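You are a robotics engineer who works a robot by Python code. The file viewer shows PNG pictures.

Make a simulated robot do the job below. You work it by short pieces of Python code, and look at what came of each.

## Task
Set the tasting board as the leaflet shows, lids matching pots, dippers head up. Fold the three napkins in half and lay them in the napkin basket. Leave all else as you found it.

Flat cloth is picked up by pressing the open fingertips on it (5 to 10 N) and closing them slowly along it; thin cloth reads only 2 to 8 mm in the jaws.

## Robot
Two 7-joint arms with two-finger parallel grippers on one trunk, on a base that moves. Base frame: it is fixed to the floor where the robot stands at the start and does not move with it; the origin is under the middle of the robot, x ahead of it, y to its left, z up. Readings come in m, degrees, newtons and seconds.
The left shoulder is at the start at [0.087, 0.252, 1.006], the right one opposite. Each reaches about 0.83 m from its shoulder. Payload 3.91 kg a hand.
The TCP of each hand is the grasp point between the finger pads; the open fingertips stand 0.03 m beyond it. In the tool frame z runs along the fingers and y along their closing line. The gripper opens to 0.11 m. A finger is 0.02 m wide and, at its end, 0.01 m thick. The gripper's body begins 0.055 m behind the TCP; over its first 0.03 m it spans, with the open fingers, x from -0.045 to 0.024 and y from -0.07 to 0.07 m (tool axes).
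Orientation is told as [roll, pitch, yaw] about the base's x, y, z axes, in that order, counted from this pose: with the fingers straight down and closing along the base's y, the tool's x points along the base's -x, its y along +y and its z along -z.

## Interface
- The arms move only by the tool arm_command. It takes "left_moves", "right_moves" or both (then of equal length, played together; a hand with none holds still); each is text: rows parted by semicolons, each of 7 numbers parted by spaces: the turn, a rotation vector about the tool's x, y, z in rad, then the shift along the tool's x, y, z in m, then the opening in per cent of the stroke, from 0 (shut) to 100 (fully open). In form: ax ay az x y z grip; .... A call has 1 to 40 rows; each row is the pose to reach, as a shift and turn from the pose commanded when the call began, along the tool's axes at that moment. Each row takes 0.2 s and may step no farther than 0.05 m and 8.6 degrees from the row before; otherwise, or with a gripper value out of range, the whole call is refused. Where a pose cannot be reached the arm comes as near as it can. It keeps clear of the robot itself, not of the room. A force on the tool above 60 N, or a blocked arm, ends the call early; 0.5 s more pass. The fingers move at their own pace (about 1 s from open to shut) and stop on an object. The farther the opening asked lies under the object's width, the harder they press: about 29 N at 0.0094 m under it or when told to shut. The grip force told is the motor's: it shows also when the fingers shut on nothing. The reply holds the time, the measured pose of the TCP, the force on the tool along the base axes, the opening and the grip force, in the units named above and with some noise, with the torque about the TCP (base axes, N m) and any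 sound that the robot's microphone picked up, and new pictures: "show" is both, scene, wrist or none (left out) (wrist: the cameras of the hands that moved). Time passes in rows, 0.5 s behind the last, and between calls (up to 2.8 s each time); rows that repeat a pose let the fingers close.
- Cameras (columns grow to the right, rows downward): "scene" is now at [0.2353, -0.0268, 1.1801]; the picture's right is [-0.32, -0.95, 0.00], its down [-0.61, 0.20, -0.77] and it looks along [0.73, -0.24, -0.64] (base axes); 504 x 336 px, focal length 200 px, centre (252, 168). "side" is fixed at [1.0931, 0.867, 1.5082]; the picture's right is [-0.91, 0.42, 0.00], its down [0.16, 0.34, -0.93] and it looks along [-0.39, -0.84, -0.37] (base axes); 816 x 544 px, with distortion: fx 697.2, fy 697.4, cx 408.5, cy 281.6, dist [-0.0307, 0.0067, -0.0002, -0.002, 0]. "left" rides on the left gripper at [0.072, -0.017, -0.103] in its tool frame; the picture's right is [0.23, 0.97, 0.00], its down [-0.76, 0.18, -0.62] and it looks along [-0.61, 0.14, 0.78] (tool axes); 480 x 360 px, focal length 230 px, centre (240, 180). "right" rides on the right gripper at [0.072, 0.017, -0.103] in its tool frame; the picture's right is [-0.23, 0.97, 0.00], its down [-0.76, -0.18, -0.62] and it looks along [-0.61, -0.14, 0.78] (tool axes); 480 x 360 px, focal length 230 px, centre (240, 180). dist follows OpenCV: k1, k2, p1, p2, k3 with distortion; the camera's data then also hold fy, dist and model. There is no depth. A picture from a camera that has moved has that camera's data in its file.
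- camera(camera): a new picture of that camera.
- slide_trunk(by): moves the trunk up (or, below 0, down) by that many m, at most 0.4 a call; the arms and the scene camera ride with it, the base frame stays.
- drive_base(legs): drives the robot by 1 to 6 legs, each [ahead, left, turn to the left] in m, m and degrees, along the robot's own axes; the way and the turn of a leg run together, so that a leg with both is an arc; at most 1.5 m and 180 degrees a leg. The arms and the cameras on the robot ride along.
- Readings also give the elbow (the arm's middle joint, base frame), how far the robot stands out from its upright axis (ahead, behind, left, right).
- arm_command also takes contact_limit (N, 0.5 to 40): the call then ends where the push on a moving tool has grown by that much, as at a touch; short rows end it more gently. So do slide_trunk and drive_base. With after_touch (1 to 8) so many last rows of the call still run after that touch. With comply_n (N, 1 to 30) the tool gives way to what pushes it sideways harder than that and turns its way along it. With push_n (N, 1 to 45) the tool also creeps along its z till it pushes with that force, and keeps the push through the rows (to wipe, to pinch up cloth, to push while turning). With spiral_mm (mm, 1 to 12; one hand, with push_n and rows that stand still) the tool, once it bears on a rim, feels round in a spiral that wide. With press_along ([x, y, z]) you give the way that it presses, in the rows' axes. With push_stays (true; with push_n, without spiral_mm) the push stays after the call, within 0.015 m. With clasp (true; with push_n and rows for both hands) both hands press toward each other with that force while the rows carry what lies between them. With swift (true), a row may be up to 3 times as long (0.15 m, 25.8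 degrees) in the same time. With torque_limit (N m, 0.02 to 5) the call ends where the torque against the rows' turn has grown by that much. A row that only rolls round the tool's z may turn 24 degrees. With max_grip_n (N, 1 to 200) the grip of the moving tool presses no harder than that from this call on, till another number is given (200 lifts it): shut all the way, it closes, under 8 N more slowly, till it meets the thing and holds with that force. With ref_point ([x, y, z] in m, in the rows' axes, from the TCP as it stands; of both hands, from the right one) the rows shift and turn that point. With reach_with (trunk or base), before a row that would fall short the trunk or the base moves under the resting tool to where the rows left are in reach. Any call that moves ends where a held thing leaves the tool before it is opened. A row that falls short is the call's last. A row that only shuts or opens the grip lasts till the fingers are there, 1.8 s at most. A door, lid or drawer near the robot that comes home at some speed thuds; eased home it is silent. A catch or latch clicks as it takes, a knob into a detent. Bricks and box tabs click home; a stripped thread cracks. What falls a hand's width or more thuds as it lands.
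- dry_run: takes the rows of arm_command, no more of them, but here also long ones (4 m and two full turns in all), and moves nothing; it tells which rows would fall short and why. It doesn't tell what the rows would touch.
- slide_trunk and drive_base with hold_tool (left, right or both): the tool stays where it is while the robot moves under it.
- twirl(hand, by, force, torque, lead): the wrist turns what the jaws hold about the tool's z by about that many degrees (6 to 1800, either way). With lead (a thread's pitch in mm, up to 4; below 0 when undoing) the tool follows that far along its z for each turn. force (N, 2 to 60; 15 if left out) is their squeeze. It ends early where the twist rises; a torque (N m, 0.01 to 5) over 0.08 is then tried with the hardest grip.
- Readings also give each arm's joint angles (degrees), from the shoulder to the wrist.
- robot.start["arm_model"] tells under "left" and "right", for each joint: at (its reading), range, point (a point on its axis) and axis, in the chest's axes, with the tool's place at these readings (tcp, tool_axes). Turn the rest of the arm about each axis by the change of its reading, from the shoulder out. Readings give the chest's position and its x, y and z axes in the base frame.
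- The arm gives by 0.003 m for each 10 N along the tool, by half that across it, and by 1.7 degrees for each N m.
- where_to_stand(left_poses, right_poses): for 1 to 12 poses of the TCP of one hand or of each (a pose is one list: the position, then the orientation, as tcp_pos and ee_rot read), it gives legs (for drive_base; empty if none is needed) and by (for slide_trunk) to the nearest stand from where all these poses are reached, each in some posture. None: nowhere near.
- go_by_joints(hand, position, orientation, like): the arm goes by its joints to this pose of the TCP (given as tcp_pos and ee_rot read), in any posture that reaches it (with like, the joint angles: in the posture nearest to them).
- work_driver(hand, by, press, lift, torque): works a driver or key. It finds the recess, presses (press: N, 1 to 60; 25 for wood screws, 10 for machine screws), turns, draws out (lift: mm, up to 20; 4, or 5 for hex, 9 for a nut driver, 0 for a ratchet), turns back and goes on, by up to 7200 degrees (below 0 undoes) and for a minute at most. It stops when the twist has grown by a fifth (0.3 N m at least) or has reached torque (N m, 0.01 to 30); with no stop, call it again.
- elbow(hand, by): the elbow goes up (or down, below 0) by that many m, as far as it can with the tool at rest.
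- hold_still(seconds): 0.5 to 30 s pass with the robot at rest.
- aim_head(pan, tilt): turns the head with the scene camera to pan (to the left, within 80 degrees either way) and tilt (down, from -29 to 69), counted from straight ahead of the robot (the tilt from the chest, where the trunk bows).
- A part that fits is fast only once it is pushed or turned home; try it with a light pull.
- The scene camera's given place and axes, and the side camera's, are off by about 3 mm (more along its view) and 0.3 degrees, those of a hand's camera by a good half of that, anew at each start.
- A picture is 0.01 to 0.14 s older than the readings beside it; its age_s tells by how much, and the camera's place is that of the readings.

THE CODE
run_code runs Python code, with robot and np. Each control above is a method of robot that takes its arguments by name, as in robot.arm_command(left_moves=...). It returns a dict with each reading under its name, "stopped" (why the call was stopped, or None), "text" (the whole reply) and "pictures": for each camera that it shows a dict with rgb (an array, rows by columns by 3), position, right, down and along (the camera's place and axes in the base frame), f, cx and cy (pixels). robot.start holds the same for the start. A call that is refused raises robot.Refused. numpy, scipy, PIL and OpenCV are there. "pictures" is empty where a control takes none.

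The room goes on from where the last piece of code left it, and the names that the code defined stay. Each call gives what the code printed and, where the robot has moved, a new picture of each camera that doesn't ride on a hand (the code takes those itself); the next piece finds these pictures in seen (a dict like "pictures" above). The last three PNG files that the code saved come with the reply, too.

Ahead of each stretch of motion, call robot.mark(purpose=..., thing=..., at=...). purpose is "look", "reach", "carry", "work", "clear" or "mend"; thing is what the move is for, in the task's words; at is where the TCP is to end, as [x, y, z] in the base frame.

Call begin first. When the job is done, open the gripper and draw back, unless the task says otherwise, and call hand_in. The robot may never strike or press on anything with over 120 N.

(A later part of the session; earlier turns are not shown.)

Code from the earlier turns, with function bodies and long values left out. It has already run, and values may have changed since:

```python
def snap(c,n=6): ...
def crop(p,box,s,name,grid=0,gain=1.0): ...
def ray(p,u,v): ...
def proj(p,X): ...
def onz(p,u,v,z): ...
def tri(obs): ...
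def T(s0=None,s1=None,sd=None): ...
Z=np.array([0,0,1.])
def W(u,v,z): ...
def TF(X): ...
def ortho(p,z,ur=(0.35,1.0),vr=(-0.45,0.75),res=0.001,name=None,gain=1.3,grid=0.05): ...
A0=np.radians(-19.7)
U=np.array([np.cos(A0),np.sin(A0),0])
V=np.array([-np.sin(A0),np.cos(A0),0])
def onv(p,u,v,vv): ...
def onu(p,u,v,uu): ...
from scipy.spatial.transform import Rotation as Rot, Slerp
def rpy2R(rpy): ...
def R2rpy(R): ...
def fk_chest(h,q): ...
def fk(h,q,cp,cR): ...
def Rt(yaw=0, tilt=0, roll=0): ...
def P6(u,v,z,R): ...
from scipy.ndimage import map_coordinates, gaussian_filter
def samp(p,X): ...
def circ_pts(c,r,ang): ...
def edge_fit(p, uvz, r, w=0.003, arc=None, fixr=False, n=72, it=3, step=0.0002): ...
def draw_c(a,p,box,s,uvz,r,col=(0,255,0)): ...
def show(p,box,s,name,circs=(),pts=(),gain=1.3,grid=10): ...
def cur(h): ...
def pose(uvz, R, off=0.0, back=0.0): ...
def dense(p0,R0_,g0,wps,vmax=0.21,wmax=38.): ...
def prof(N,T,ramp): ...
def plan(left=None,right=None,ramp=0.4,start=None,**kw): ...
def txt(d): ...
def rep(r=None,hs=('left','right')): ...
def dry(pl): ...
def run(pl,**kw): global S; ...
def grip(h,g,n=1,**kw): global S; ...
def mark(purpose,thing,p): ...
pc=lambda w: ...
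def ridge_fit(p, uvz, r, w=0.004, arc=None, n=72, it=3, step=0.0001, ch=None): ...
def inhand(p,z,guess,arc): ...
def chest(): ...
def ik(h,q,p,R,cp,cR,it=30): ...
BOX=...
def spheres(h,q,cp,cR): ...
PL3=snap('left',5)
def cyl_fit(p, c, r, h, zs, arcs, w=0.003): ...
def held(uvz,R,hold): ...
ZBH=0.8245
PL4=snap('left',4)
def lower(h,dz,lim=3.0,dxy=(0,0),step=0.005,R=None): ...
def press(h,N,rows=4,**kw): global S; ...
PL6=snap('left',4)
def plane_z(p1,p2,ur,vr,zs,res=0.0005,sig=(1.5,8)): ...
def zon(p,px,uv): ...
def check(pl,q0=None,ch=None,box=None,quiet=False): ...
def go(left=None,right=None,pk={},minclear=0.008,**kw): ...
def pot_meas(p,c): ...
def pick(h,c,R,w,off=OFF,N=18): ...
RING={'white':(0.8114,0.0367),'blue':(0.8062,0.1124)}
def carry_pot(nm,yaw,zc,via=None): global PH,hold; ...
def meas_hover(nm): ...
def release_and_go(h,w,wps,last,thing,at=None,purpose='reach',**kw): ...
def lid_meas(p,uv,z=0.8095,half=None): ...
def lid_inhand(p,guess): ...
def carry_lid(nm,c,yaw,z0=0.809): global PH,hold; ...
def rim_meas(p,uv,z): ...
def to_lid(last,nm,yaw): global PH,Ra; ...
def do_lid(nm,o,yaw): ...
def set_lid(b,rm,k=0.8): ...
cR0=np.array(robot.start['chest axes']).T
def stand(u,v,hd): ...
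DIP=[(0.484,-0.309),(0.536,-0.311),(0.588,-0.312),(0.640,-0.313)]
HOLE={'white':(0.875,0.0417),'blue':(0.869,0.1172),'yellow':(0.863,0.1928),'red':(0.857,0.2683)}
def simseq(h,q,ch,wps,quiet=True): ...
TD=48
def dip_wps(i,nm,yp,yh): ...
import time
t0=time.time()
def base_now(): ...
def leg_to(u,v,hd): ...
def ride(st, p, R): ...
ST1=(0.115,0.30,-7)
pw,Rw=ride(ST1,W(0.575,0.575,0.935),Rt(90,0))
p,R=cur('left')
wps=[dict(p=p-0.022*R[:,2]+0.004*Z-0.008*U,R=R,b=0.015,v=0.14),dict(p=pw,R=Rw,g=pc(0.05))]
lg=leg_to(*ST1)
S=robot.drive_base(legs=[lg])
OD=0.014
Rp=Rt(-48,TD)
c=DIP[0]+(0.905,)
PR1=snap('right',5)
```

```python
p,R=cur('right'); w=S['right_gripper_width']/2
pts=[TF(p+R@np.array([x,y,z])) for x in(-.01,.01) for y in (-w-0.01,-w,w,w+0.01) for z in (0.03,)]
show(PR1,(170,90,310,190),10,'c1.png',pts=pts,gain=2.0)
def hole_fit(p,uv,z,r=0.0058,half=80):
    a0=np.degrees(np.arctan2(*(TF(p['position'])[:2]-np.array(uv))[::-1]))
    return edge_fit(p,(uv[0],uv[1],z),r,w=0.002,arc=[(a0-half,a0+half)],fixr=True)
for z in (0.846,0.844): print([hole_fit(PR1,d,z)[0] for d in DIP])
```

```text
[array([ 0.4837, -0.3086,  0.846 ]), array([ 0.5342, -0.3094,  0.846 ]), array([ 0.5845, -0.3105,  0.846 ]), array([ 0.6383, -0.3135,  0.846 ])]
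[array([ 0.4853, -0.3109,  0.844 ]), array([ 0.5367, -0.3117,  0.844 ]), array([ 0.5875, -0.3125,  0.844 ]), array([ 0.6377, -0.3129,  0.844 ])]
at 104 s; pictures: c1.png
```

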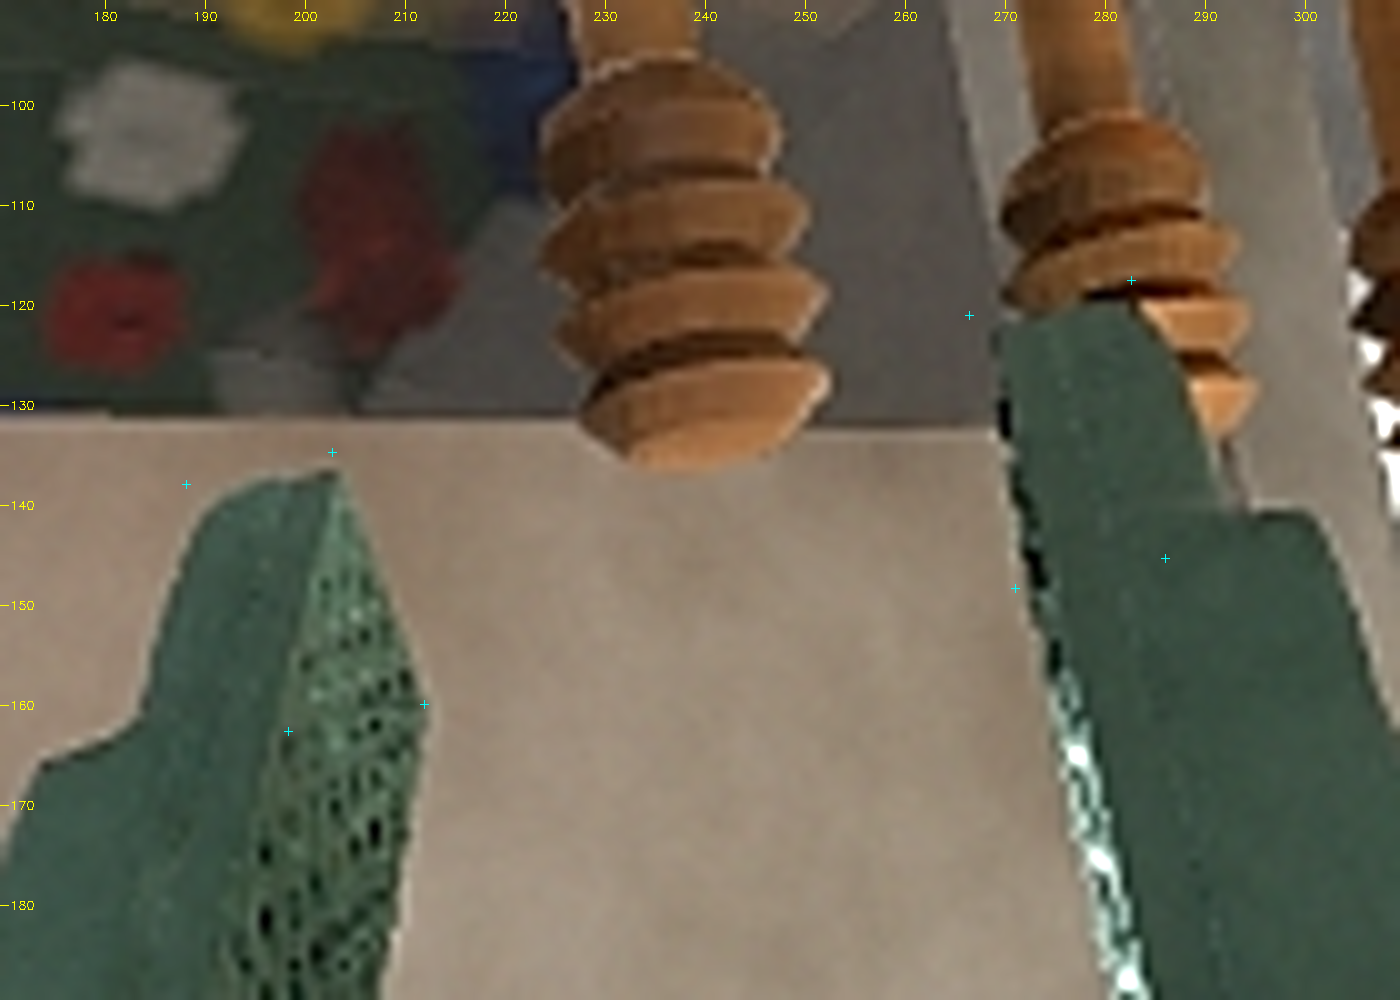

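```python
pick('right',(0.4845,-0.3096,0.9045),Rp,0.04,off=OD,N=25)
PR2=snap('right',4)
show(PR2,(170,0,320,180),6,'r.png',circs=[((0.4845,-0.3096,z),r) for z,r in ((0.845,0.005),(0.9045,0.011))],grid=20,gain=1.6)
```

```text
chk right rows 6 ikerr 0.0000 q [ 129.  101.  -86.  131. -131.   80. -107.] elbow [ 0.091 -0.29   1.006] {'cab': (0.046, 'elbow', 5)}
t 105.6 stopped: None
  right tcp(uvz) [ 0.4772 -0.3022  0.9133] rot [-0.1, -48.0, -67.5] F [-0.2  0.2 -0.1] Tq [-0.02, -0.02, 0.02] w 0.0415 gf 0.1
     q [127.4, 101.4, -84.7, 131.2, -131.0, 80.0, -107.2] elbow [ 0.0898 -0.2897  1.007 ]
  >> right joints allow a turn about the tool's z of: [280.0, -60.0]
t 106.7 stopped: None
  right tcp(uvz) [ 0.4773 -0.3023  0.9132] rot [-0.1, -48.0, -67.5] F [-0.1  0.3 -0.1] Tq [-0.02, -0.01, 0.01] w 0.0205 gf 22.8
     q [127.4, 101.4, -84.7, 131.2, -131.0, 80.0, -107.2] elbow [ 0.0898 -0.2897  1.007 ]
  >> right joints allow a turn about the tool's z of: [280.0, -60.0]
at 107 s; pictures: scene, side, r.png
```

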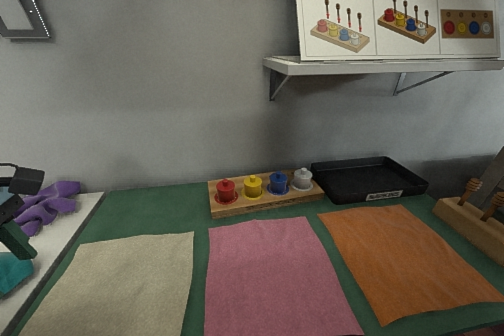

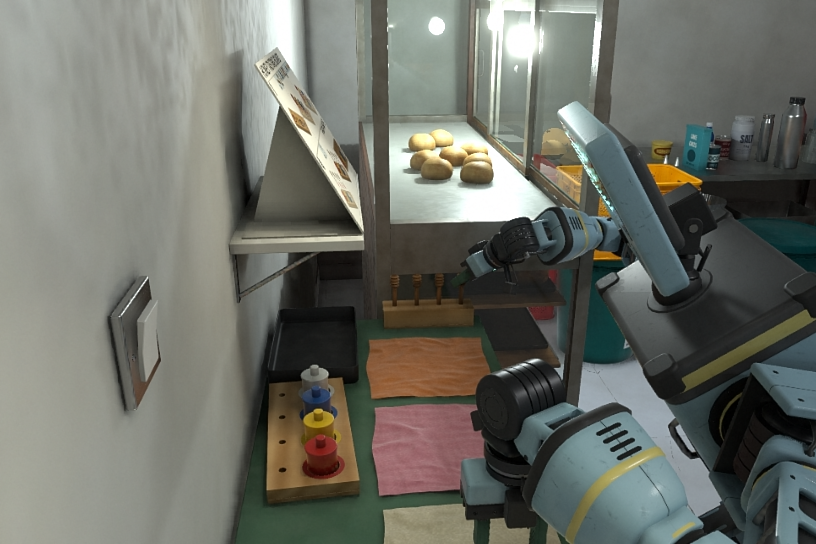

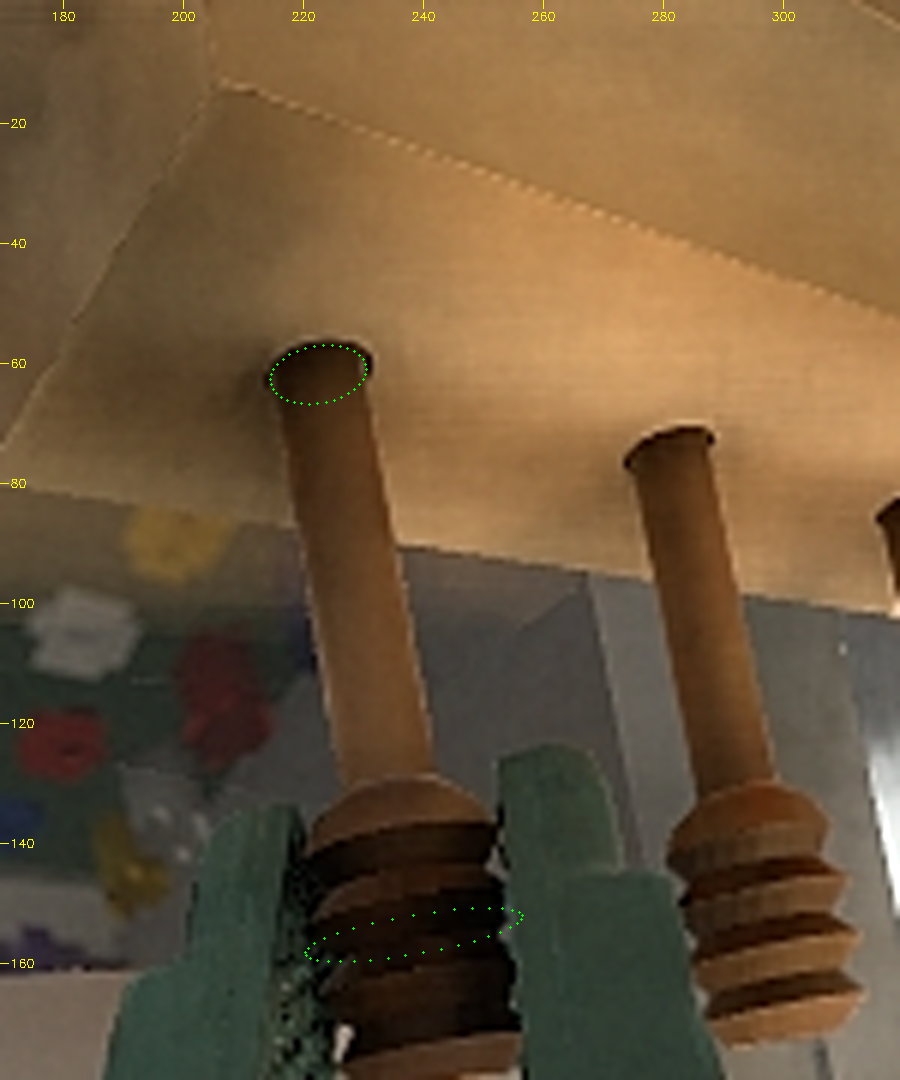

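```python
p,R=cur('right'); G0=TF(p+OD*R[:,2]); 
holdD=R.T@(W(G0[0],G0[1],0.8035)-p); print(holdD)
Rh=Rt(10,TD)
mark('carry','dipper',held(HOLE['white']+(0.807,),Rh,holdD))
wps=[dict(p=p+0.085*Z,R=R,b=0.028,v=0.14),dict(p=held((0.765,-0.04,0.872),Rh,holdD),R=Rh)]
go(right=wps)
PR3=snap('right',5)
cs=[(HOLE[k]+(ZBH,),0.0058) for k in HOLE]+[(RING[k]+(0.8637,),0.025) for k in RING]+[(RING[k]+(ZBH,),0.0334) for k in RING]
show(PR3,(180,0,480,180),5,'r.png',circs=cs,grid=20,gain=1.6)
PC=snap('scene',8); show(PC,(200,150,340,225),10,'c1.png',circs=cs[:4],gain=1.5)
```

```text
[0.0746 0.0001 0.0811]
  chk right rows 14 ikerr 0.0000 q [ 129.   51.  -78.   96. -110.   63. -148.] elbow [ 0.367 -0.231  1.028] {'cab': (0.034, 'elbow', 5), 'shelf': (0.05, 'neck', 13)}
t 110.7 stopped: None
  right tcp(uvz) [ 0.7547 -0.0436  0.9828] rot [-0.1, -48.0, -9.8] F [ 0.1  0.1 -0.4] Tq [0.02, -0.04, 0.0] w 0.0205 gf 22.8
     q [129.0, 50.9, -77.4, 96.1, -110.0, 63.2, -148.1] elbow [ 0.3672 -0.2308  1.0279]
  >> right joints allow a turn about the tool's z of: [360.0, -20.0]
at 111 s; pictures: scene, side, r.png, c1.png
```

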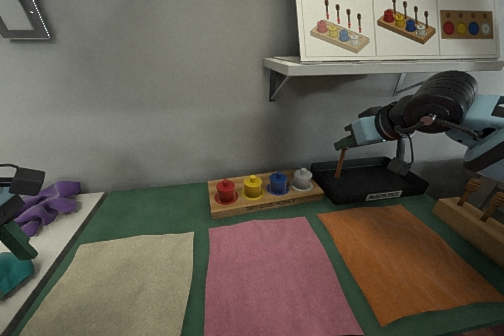

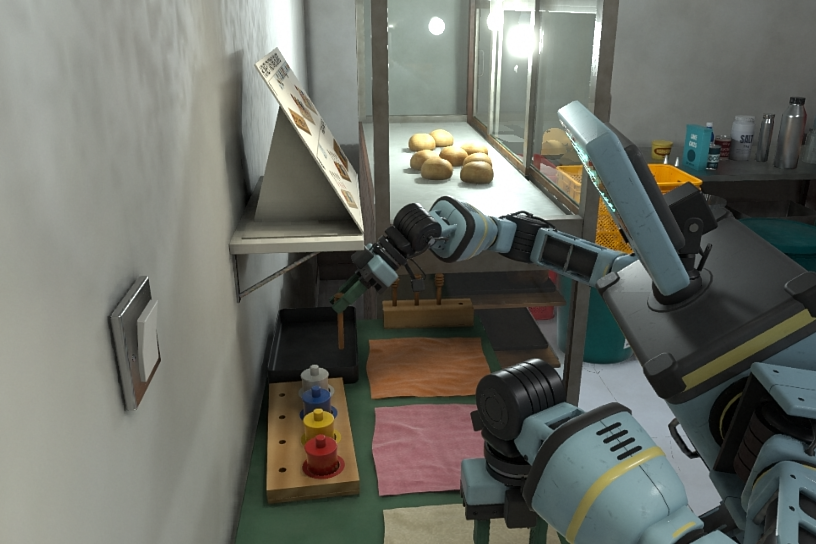

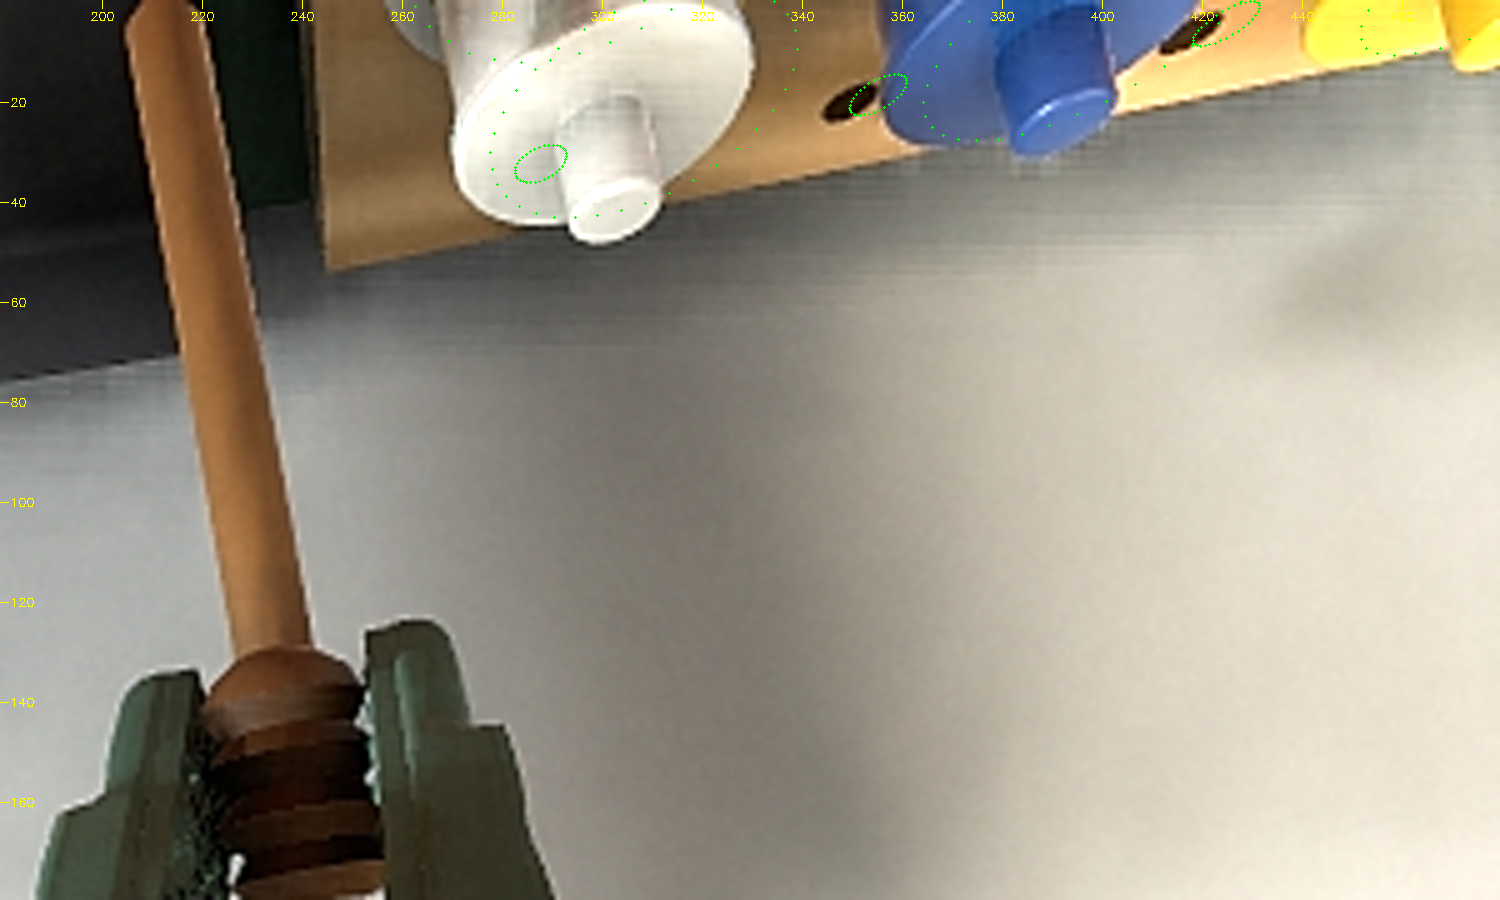

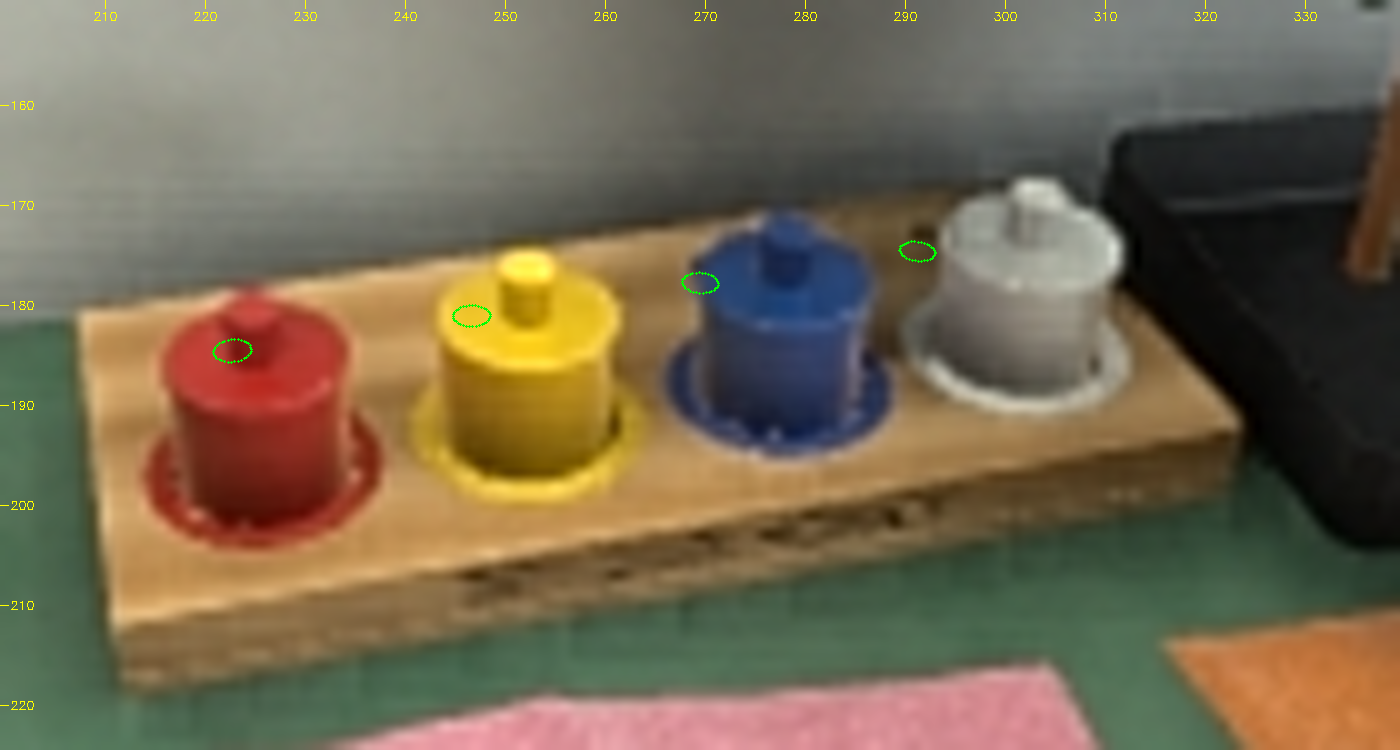

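```python
def blob(p,px,rad=7,dark=True):
    x0,y0=int(px[0])-rad,int(px[1])-rad; x0=max(x0,0);y0=max(y0,0)
    a=p['rgb'][y0:y0+2*rad+1,x0:x0+2*rad+1,0].astype(float); lo=a.min(); hi=np.percentile(a,70)
    w=np.clip((hi-a)/(hi-lo)-0.35,0,0.4); yy,xx=np.mgrid[:a.shape[0],:a.shape[1]]
    return np.array([x0+(w*xx).sum()/w.sum()+0.5,y0+(w*yy).sum()/w.sum()+0.5])
PS=snap('side',10)
HS={}
for k,px in zip(['red','yellow','blue','white'],[(282,470),(282,442),(282,417),(282,395)]):
    b=blob(PS,px,6); HS[k]=TF(onz(PS,*b,0.83)); print(k,b,HS[k])
for z in (0.8245,0.827,0.822):
    dz=z-ZBH
    print('z',z,'white lid',edge_fit(PR3,(0.813,0.031,0.8637+dz),0.025,w=0.003,arc=[(-100,-20),(60,120)]),'knob',edge_fit(PR3,TF(onz(PR3,180+614/5,210/5,0.8797+dz)),0.0075,w=0.002))
    print('   holes',TF(onz(PR3,180+850/5,103/5,z)),TF(onz(PR3,180+1190/5,33/5,z)),'corner',TF(onz(PR3,180+328/5,270/5,z)),'blue knob',TF(onz(PR3,180+1062/5,122/5,0.8797+dz)))
# left-hand frame reference
print('left frame corner',TF(onz(PL3,150+745/5,737/5,ZBH)))
p,R=cur('right'); tip=TF(p+R@holdD); print('tip model',tip)
show(PS,(320,290,365,360),14,'c1.png',pts=[tip+[-0.003,0.009,0.0055]],gain=2.0,grid=5)
show(PR3,(190,0,260,60),12,'c2.png',circs=[(tip+[0,0,dz],0.005) for dz in (0,0.005,0.01,0.02)],gain=1.6,grid=10)
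```

```text
red [282.5494 470.0538] [0.8541 0.2719 0.83  ]
yellow [282.4812 442.0293] [0.8601 0.1962 0.83  ]
blue [282.2431 417.2167] [0.8664 0.1206 0.83  ]
white [282.451  395.0371] [0.8719 0.0451 0.83  ]
z 0.8245 white lid (array([0.8119, 0.03  , 0.8637]), np.float64(0.02482), 0.15) knob (array([0.8117, 0.0298, 0.8797]), np.float64(0.00771), 0.14)
   holes [0.8701 0.1113 0.8245] [0.864  0.1854 0.8245] corner [ 0.9019 -0.0061  0.8245] blue knob [0.8056 0.103  0.8797]
z 0.827 white lid (array([0.8085, 0.0286, 0.8662]), np.float64(0.02436), 0.12) knob (array([0.8078, 0.0282, 0.8822]), np.float64(0.00754), 0.14)
   holes [0.8667 0.109  0.827 ] [0.8607 0.182  0.827 ] corner [ 0.898  -0.0067  0.827 ] blue knob [0.8019 0.0999 0.8822]
z 0.822 white lid (array([0.8153, 0.0315, 0.8612]), np.float64(0.02528), 0.15) knob (array([0.8155, 0.0314, 0.8772]), np.float64(0.00788), 0.14)
   holes [0.8736 0.1136 0.822 ] [0.8674 0.1887 0.822 ] corner [ 0.9059 -0.0055  0.822 ] blue knob [0.8094 0.1062 0.8772]
left frame corner [0.8961 0.0774 0.8245]
tip model [ 0.7649 -0.0418  0.8731]
at 111 s; pictures: c1.png, c2.png
```

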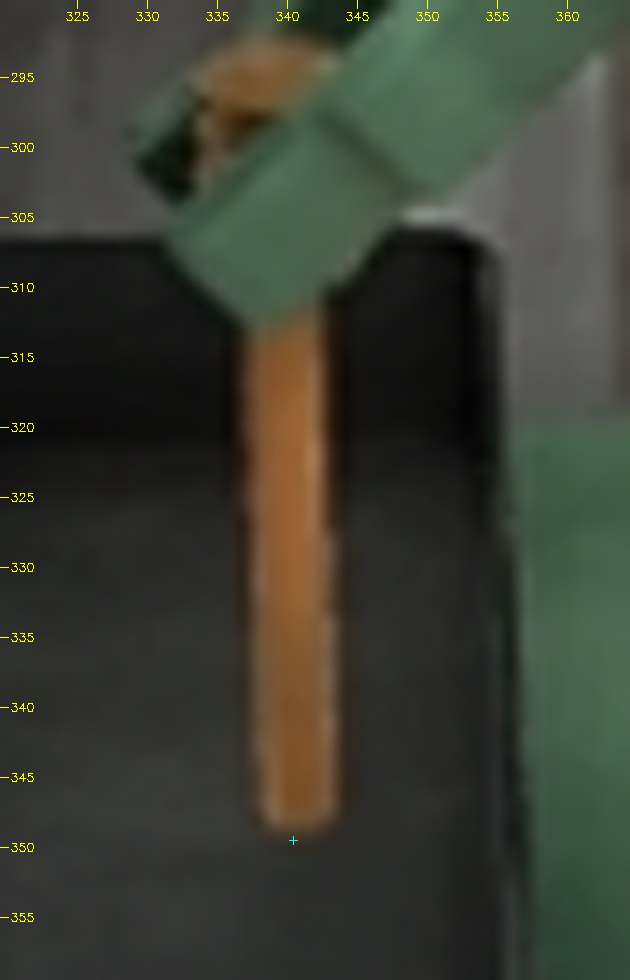

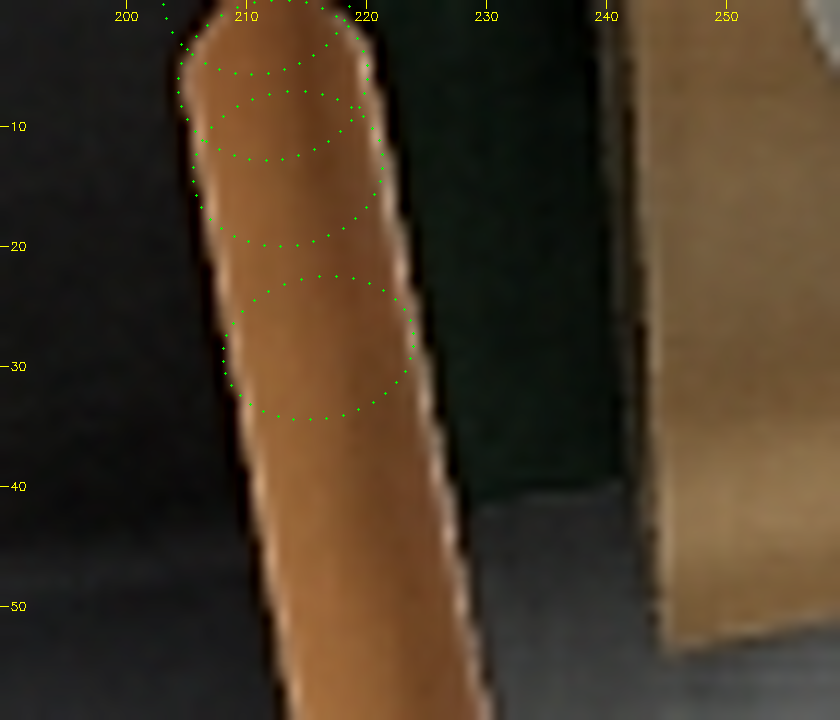

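```python
def shaft_line(p,tipuvz,hs,half=0.011,ch=None):
    # centre of the shaft in the picture at heights hs above the tip; returns lateral offsets (m) and the lateral direction
    cam=TF(p['position']); d=np.array(tipuvz[:2])-cam[:2]; d/=np.linalg.norm(d); n=np.array([-d[1],d[0]])
    ss=np.arange(-half,half+1e-9,0.0001); out=[]
    for h in hs:
        prof_=0
        for dh in (-0.001,0,0.001):
            X=W(tipuvz[0],tipuvz[1],tipuvz[2]+h+dh)+ss[:,None]*(n[0]*U+n[1]*V); prof_=prof_+samp(p,X)
        g=np.linalg.norm(np.gradient(gaussian_filter(prof_,(3,0)),axis=0),axis=1)
        e=[]
        for m in ((ss<-0.002),(ss>0.002)):
            gg=np.clip(g[m]-0.6*g[m].max(),0,None)**2; e.append((gg*ss[m]).sum()/gg.sum())
        out.append(((e[0]+e[1])/2,e[1]-e[0]))
    return np.array(out),n
OFFS=np.array([-0.0049,0.0085,0.0065])   # right-hand frame -> side-camera frame
hs=np.arange(0.008,0.07,0.008)
o1,n1=shaft_line(PR3,tip,hs); o2,n2=shaft_line(PS,tip+OFFS,hs)
print(o1.T*1000,n1,'\n',o2.T*1000,n2)
a1=np.polyfit(hs,o1[:,0],1);a2=np.polyfit(hs,o2[:,0],1)
Nn=np.array([n1,n2]); dtip=np.linalg.solve(Nn,[a1[1],a2[1]]); lean=np.linalg.solve(Nn,[a1[0],a2[0]]); print(dtip,np.degrees(lean))
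holdD=R.T@(W(tip[0]+dtip[0],tip[1]+dtip[1],tip[2]+0.0025)-p); print(holdD)
ZBR=0.8235
HR={k:HS[k][:2]-OFFS[:2] for k in HS}; print(HR)
Rv=Rt(10,54)
wps=[dict(p=held((0.845,-0.012,0.868),Rv,holdD),R=Rv,b=0.035,v=0.12),dict(p=held(tuple(HR['white'])+(ZBR+0.010,),Rh,holdD),R=Rh,v=0.08)]
pl=plan(right=wps); print(dry(pl)); check(pl)
```

```text
[[ 0.3162  0.3139  0.3535  0.371   0.5125  0.2072  0.4549  0.5267]
 [10.1652 10.144  10.1421 10.1856 10.0925  9.7193  9.5624  9.5825]] [-0.0383  0.9993] 
 [[ 0.5994  1.1755  0.9062  0.6246  0.3938  0.9729  0.6884  0.8865]
 [ 9.8366 11.5742 11.5452 11.4912 11.4309  9.6297  9.6481 10.5396]] [0.9998 0.019 ]
[0.0008 0.0003] [-0.0419  0.1589]
[0.0721 0.0003 0.0801]
{'red': array([0.859 , 0.2634]), 'yellow': array([0.865 , 0.1877]), 'blue': array([0.8713, 0.1121]), 'white': array([0.8768, 0.0366])}
every row is in reach
  chk right rows 10 ikerr 0.0000 q [ 126.   28.  -80.   68. -114.   56. -152.] elbow [ 0.456 -0.13   1.017] {'shelf': (0.019, 'wrist', 5), 'brk': (0.048, 'body', 9)}
at 111 s; pictures: scene, side
```

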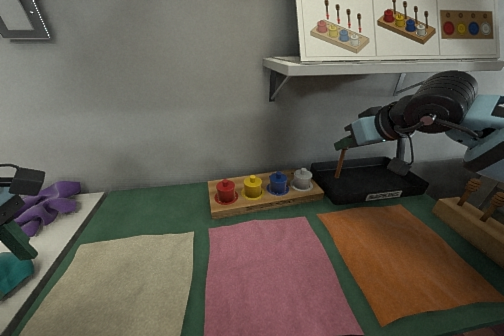

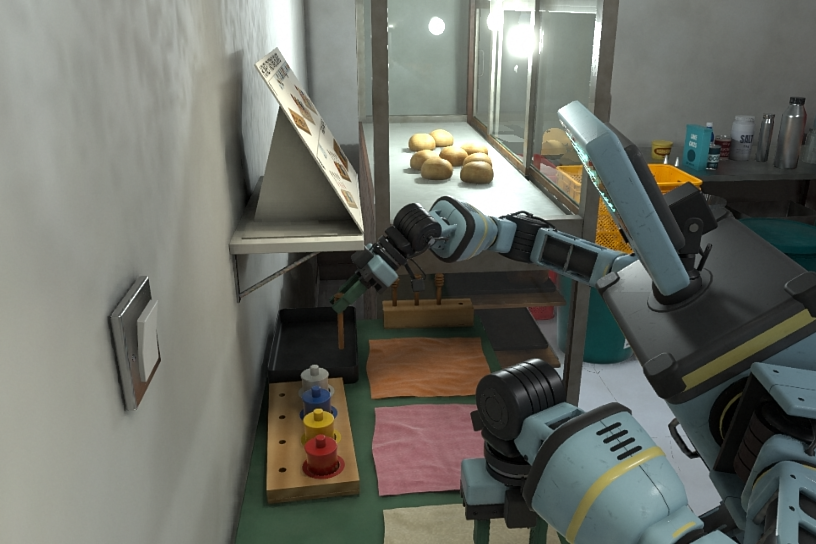

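```python
PS_ref=PS; PC_ref=PC
run(pl)
def hover_check(k):
    global PS,PRh,PCh
    PS=snap('side',10); PRh=snap('right',4); PCh=snap('scene',10)
    p,R=cur('right'); tip=TF(p+R@holdD); print('tip model',tip,'hole',HR[k])
    hs=np.arange(0.008,0.062,0.006)
    o1,n1=shaft_line(PRh,tip,hs); 
    ts=np.array([HS[k][0],HS[k][1],0.83+tip[2]-ZBR]); o2,n2=shaft_line(PS,ts,hs)
    print('hand',o1.T*1000,n1,'\nside (about the hole)',o2.T*1000,n2)
    q=proj(PS,W(*HS[k])).astype(int)
    show(PS,(q[0]-22,q[1]-55,q[0]+22,q[1]+10),14,'c1.png',circs=[(HS[k],0.0058)],pts=[ts,ts+[0,0,0.05]],gain=2.2,grid=5)
    show(PRh,(150,0,330,80),7,'c2.png',circs=[(tip+[0,0,0.003],0.005),(tuple(HR[k])+(ZBR,),0.0058)],gain=1.6,grid=10)
    q=proj(PCh,W(*HS[k])).astype(int)
    crop(PCh,(q[0]-25,q[1]-35,q[0]+25,q[1]+15),14,'c3.png',gain=2.0,grid=5)
    return tip,o1,n1,o2,n2
hc=hover_check('white')
```

```text
t 112.9 stopped: None
  right tcp(uvz) [0.8656 0.0354 0.9401] rot [0.0, -48.2, -9.7] F [ 0.2 -0.2 -0.7] Tq [0.04, -0.07, 0.03] w 0.0205 gf 22.3
     q [125.9, 27.9, -80.4, 68.1, -114.0, 55.4, -151.9] elbow [ 0.4555 -0.1301  1.018 ]
  >> right joints allow a turn about the tool's z of: [350.0, -20.0]
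tip model [0.877  0.0377 0.8329] hole [0.8768 0.0366]
hand [[-0.323  -0.1768 -0.1332 -0.3034 -0.3077 -0.2869 -0.2269 -0.276  -0.1842]
 [ 9.0717  8.91    9.1879  9.1306  9.1586  9.2912  9.3105  9.2804  9.338 ]] [-0.0471  0.9989] 
side (about the hole) [[ 0.428   0.1191  0.4905  0.2148 -0.1674 -0.5536 -0.302   2.1447  1.4883]
 [ 9.1526  9.1192 11.0287 10.8898 10.8798 10.8362 12.0054 14.5131 13.847 ]] [0.9931 0.1177]
at 113 s; pictures: scene, side, c1.png, c2.png, c3.png
```

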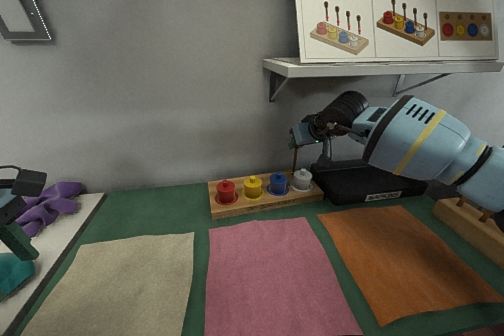

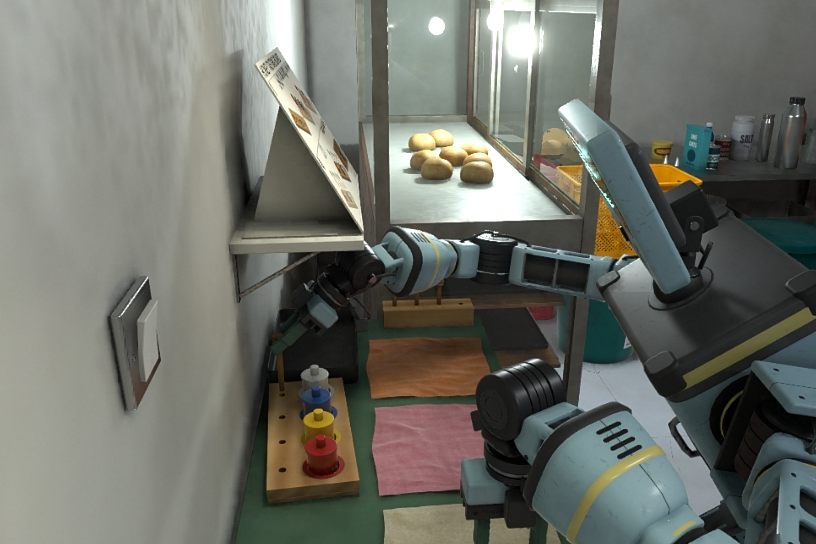

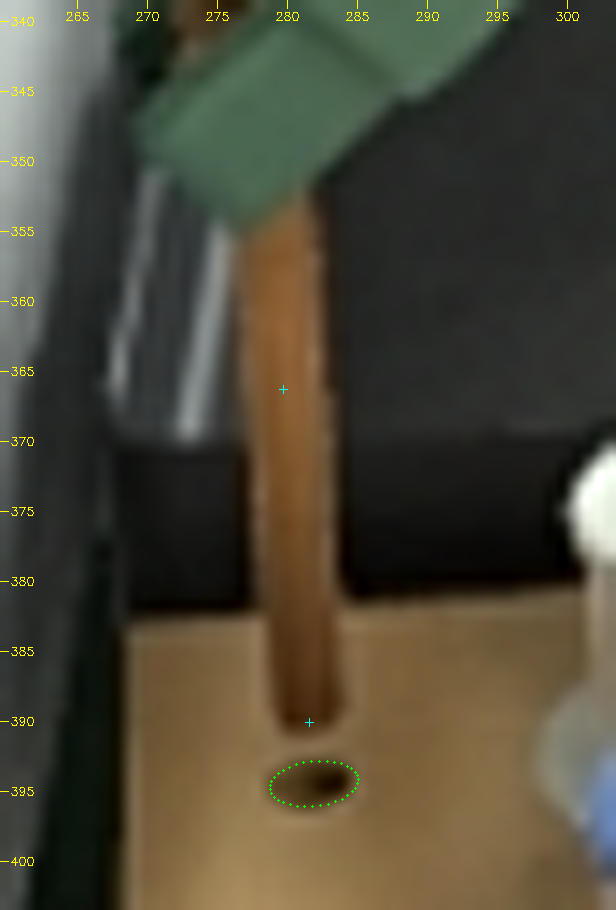

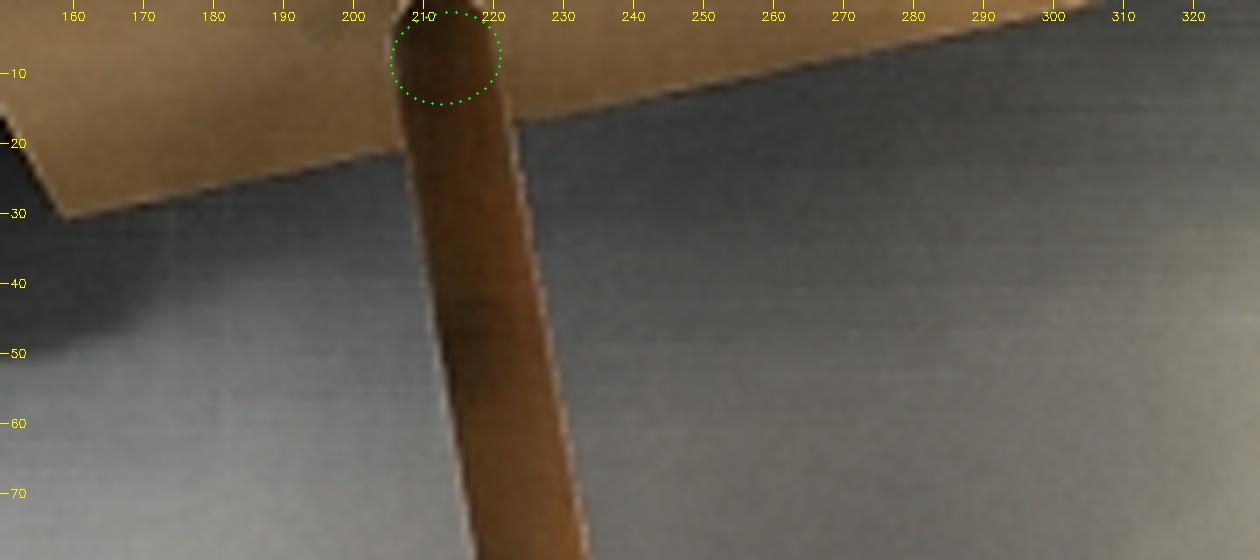

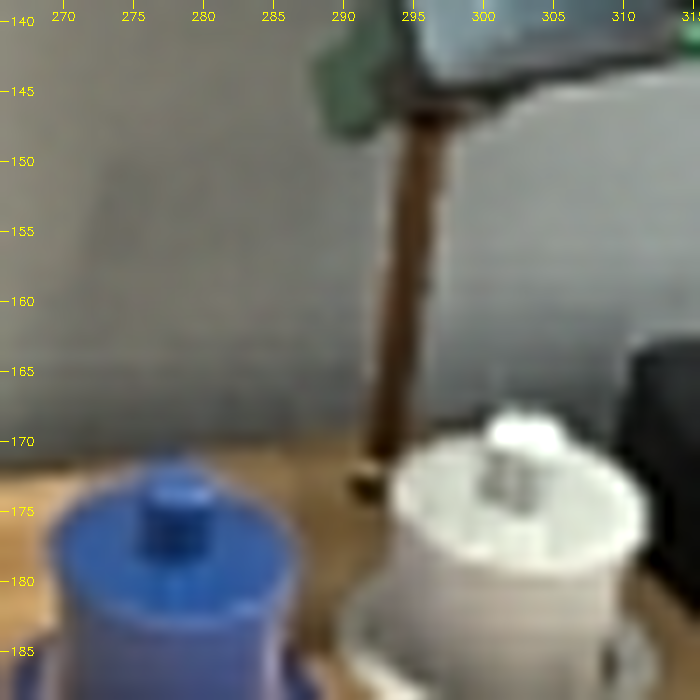

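```python
cn=TF(onz(PRh,150+65/7,218/7,ZBR)); c0=TF(onz(PR3,180+328/5,270/5,ZBR)); print(cn,c0)
print('hole now',HR['white']+cn[:2]-c0[:2])
# corner-to-hole in the left hand's close pictures
print('L corner near',TF(onz(PL6,130+14/5,563/5,ZBH)), 'white hole',hole_fit(PL4,HOLE['white'],ZBH,half=179))
o=ortho(PS_ref,0.83,(0.84,0.92),(-0.02,0.08),0.0002,name='c1.png',gain=2,grid=0.01)
o=ortho(PRh,ZBR,(0.84,0.92),(-0.0285,0.0715),0.0002,name='c2.png',gain=2,grid=0.01)
```

```text
[ 0.9046 -0.0042  0.8235] [ 0.9035 -0.0059  0.8235]
hole now [0.8779 0.0383]
L corner near [ 0.7626 -0.0119  0.8245] white hole (array([0.8739, 0.041 , 0.8245]), 0.0058, 0.32)
at 113 s; pictures: c1.png, c2.png
```

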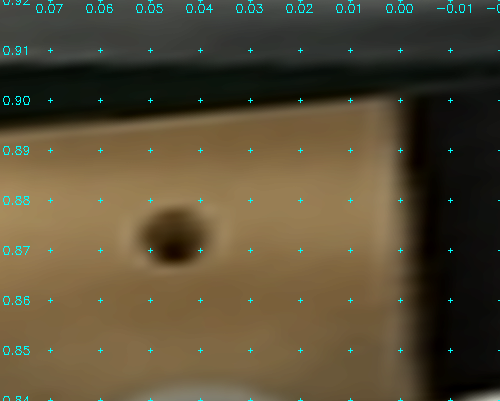

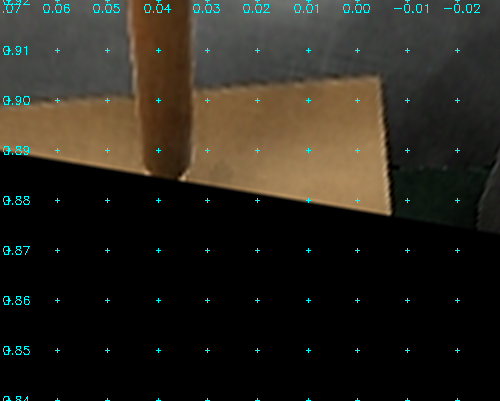

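```python
lower('right',0.033,3.0,dxy=(-0.0002,0.001))
p,R=cur('right'); print('tip',TF(p+R@holdD))
PRh=snap('right',3); crop(PRh,(150,0,330,180),4,'c2.png',gain=1.6,grid=20)
PS=snap('side',4); crop(PS,(260,340,320,410),8,'c1.png',gain=2,grid=10)
```

```text
t 114.9 stopped: stopped in row 7 (right hand): the force on the tool changed by as much as was asked; the commanded pose now lies on the row's line, as far along as the tool got
  right tcp(uvz) [0.8658 0.0358 0.9134] rot [0.0, -48.3, -9.7] F [0.4 0.6 0.1] Tq [0.01, -0.03, -0.02] w 0.0205 gf 22.4
     q [123.6, 28.3, -81.2, 68.9, -116.1, 53.1, -150.4] elbow [ 0.4553 -0.1323  1.005 ]
  >> right joints allow a turn about the tool's z of: [350.0, -20.0]
  >> stopped in row 7 (right hand): the force on the tool changed by as much as was asked; the commanded pose now lies on the row's line, as far along as the tool got
tip [0.8774 0.0381 0.8063]
at 115 s; pictures: scene, side, c2.png, c1.png
```

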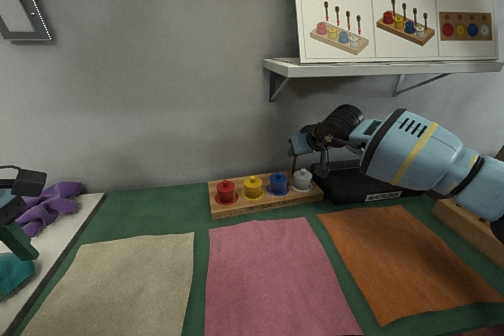

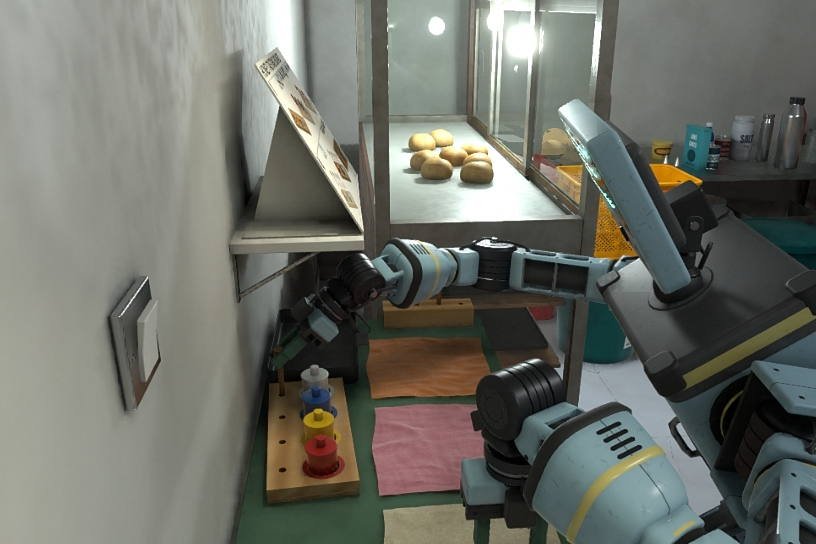

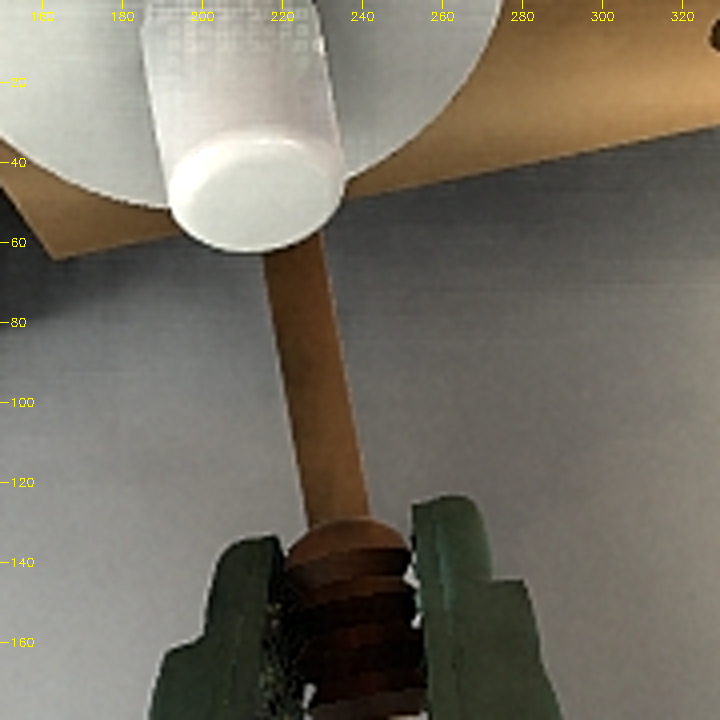

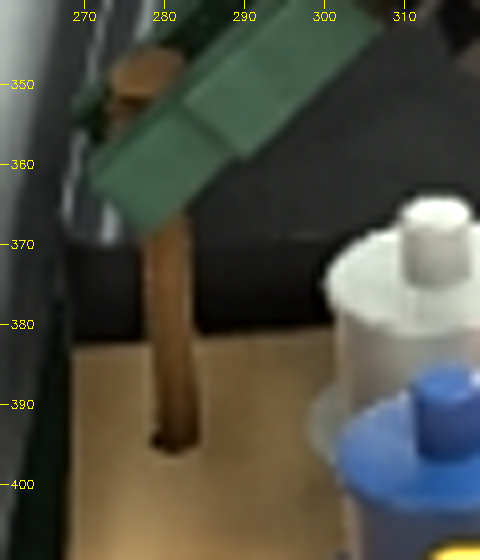

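```python
PRd=snap('right',4)
print('blue hole',hole_fit(PRd,HR['blue'],0.8245,half=179),'corner',TF(onz(PRd,150+53/4,260/4,0.8245)))
DIP=[(0.4845,-0.3096),(0.5362,-0.3110),(0.5878,-0.3124),(0.6395,-0.3138)]
def to_dip(i,yaw):
    global Rp,PRq
    p,R=cur('right'); Rp=Rt(yaw,TD); c=DIP[i]+(0.9045,)
    f=R[:,2].copy(); f[2]=0; f/=np.linalg.norm(f)
    wps=[dict(p=p-0.06*f+0.03*Z,R=R,b=0.03,v=0.15),dict(p=pose(c,Rp,OD,0.055),R=Rp,g=pc(0.04))]
    release_and_go('right',0.04,wps,'dipper','dipper',at=pose(c,Rp,OD))
    PRq=snap('right',4)
    hf=hole_fit(PRq,DIP[i],0.8445); o,n=shaft_line(PRq,DIP[i]+(0.845,),np.arange(0.008,0.042,0.006)); print('hole',hf,'\nshaft',o.T*1000,n)
    show(PRq,(150,0,350,170),5,'r.png',circs=[(d+(z,),r) for d in DIP[i:] for z,r in ((0.8445,0.005),(0.9045,0.011))],grid=20,gain=1.6)
    return hf[0],o,n
dq=to_dip(1,-45)
```

```text
blue hole (array([0.8707, 0.1125, 0.8245]), 0.0058, 0.17) corner [ 0.9031 -0.0041  0.8245]
t 115.5 stopped: None
  right tcp(uvz) [0.8663 0.0357 0.9133] rot [0.0, -48.3, -9.7] F [ 0.1  0.3 -0.4] Tq [0.0, -0.04, -0.03] w 0.0406 gf 0.1
     q [123.6, 28.2, -81.2, 68.8, -116.0, 53.1, -150.5] elbow [ 0.4548 -0.1315  1.0051]
  >> right joints allow a turn about the tool's z of: [350.0, -20.0]
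  chk right rows 15 ikerr 0.0001 q [ 128.   95.  -79.  131. -127.   86. -109.] elbow [ 0.123 -0.296  1.015] {'pots': (0.043, 'cam', 0), 'shelf': (0.037, 'wrist', 2), 'cab': (0.033, 'elbow', 12)}
t 119.3 stopped: None
  right tcp(uvz) [ 0.4994 -0.2748  0.9521] rot [-0.2, -47.9, -64.5] F [ 0.   0.  -0.4] Tq [-0.03, -0.02, 0.01] w 0.0406 gf 0.1
     q [122.3, 95.5, -72.9, 130.6, -126.1, 85.7, -108.6] elbow [ 0.1229 -0.2959  1.018 ]
  >> right joints allow a turn about the tool's z of: [280.0, -60.0]
hole (array([ 0.5368, -0.311 ,  0.8445]), 0.0058, 0.13) 
shaft [[ 0.6344  0.4867  0.7187  1.9661  3.2987  3.2304]
 [ 8.9829  9.2112  9.5566 11.6799 13.946  13.8175]] [0.7732 0.6341]
at 119 s; pictures: scene, side, r.png
```

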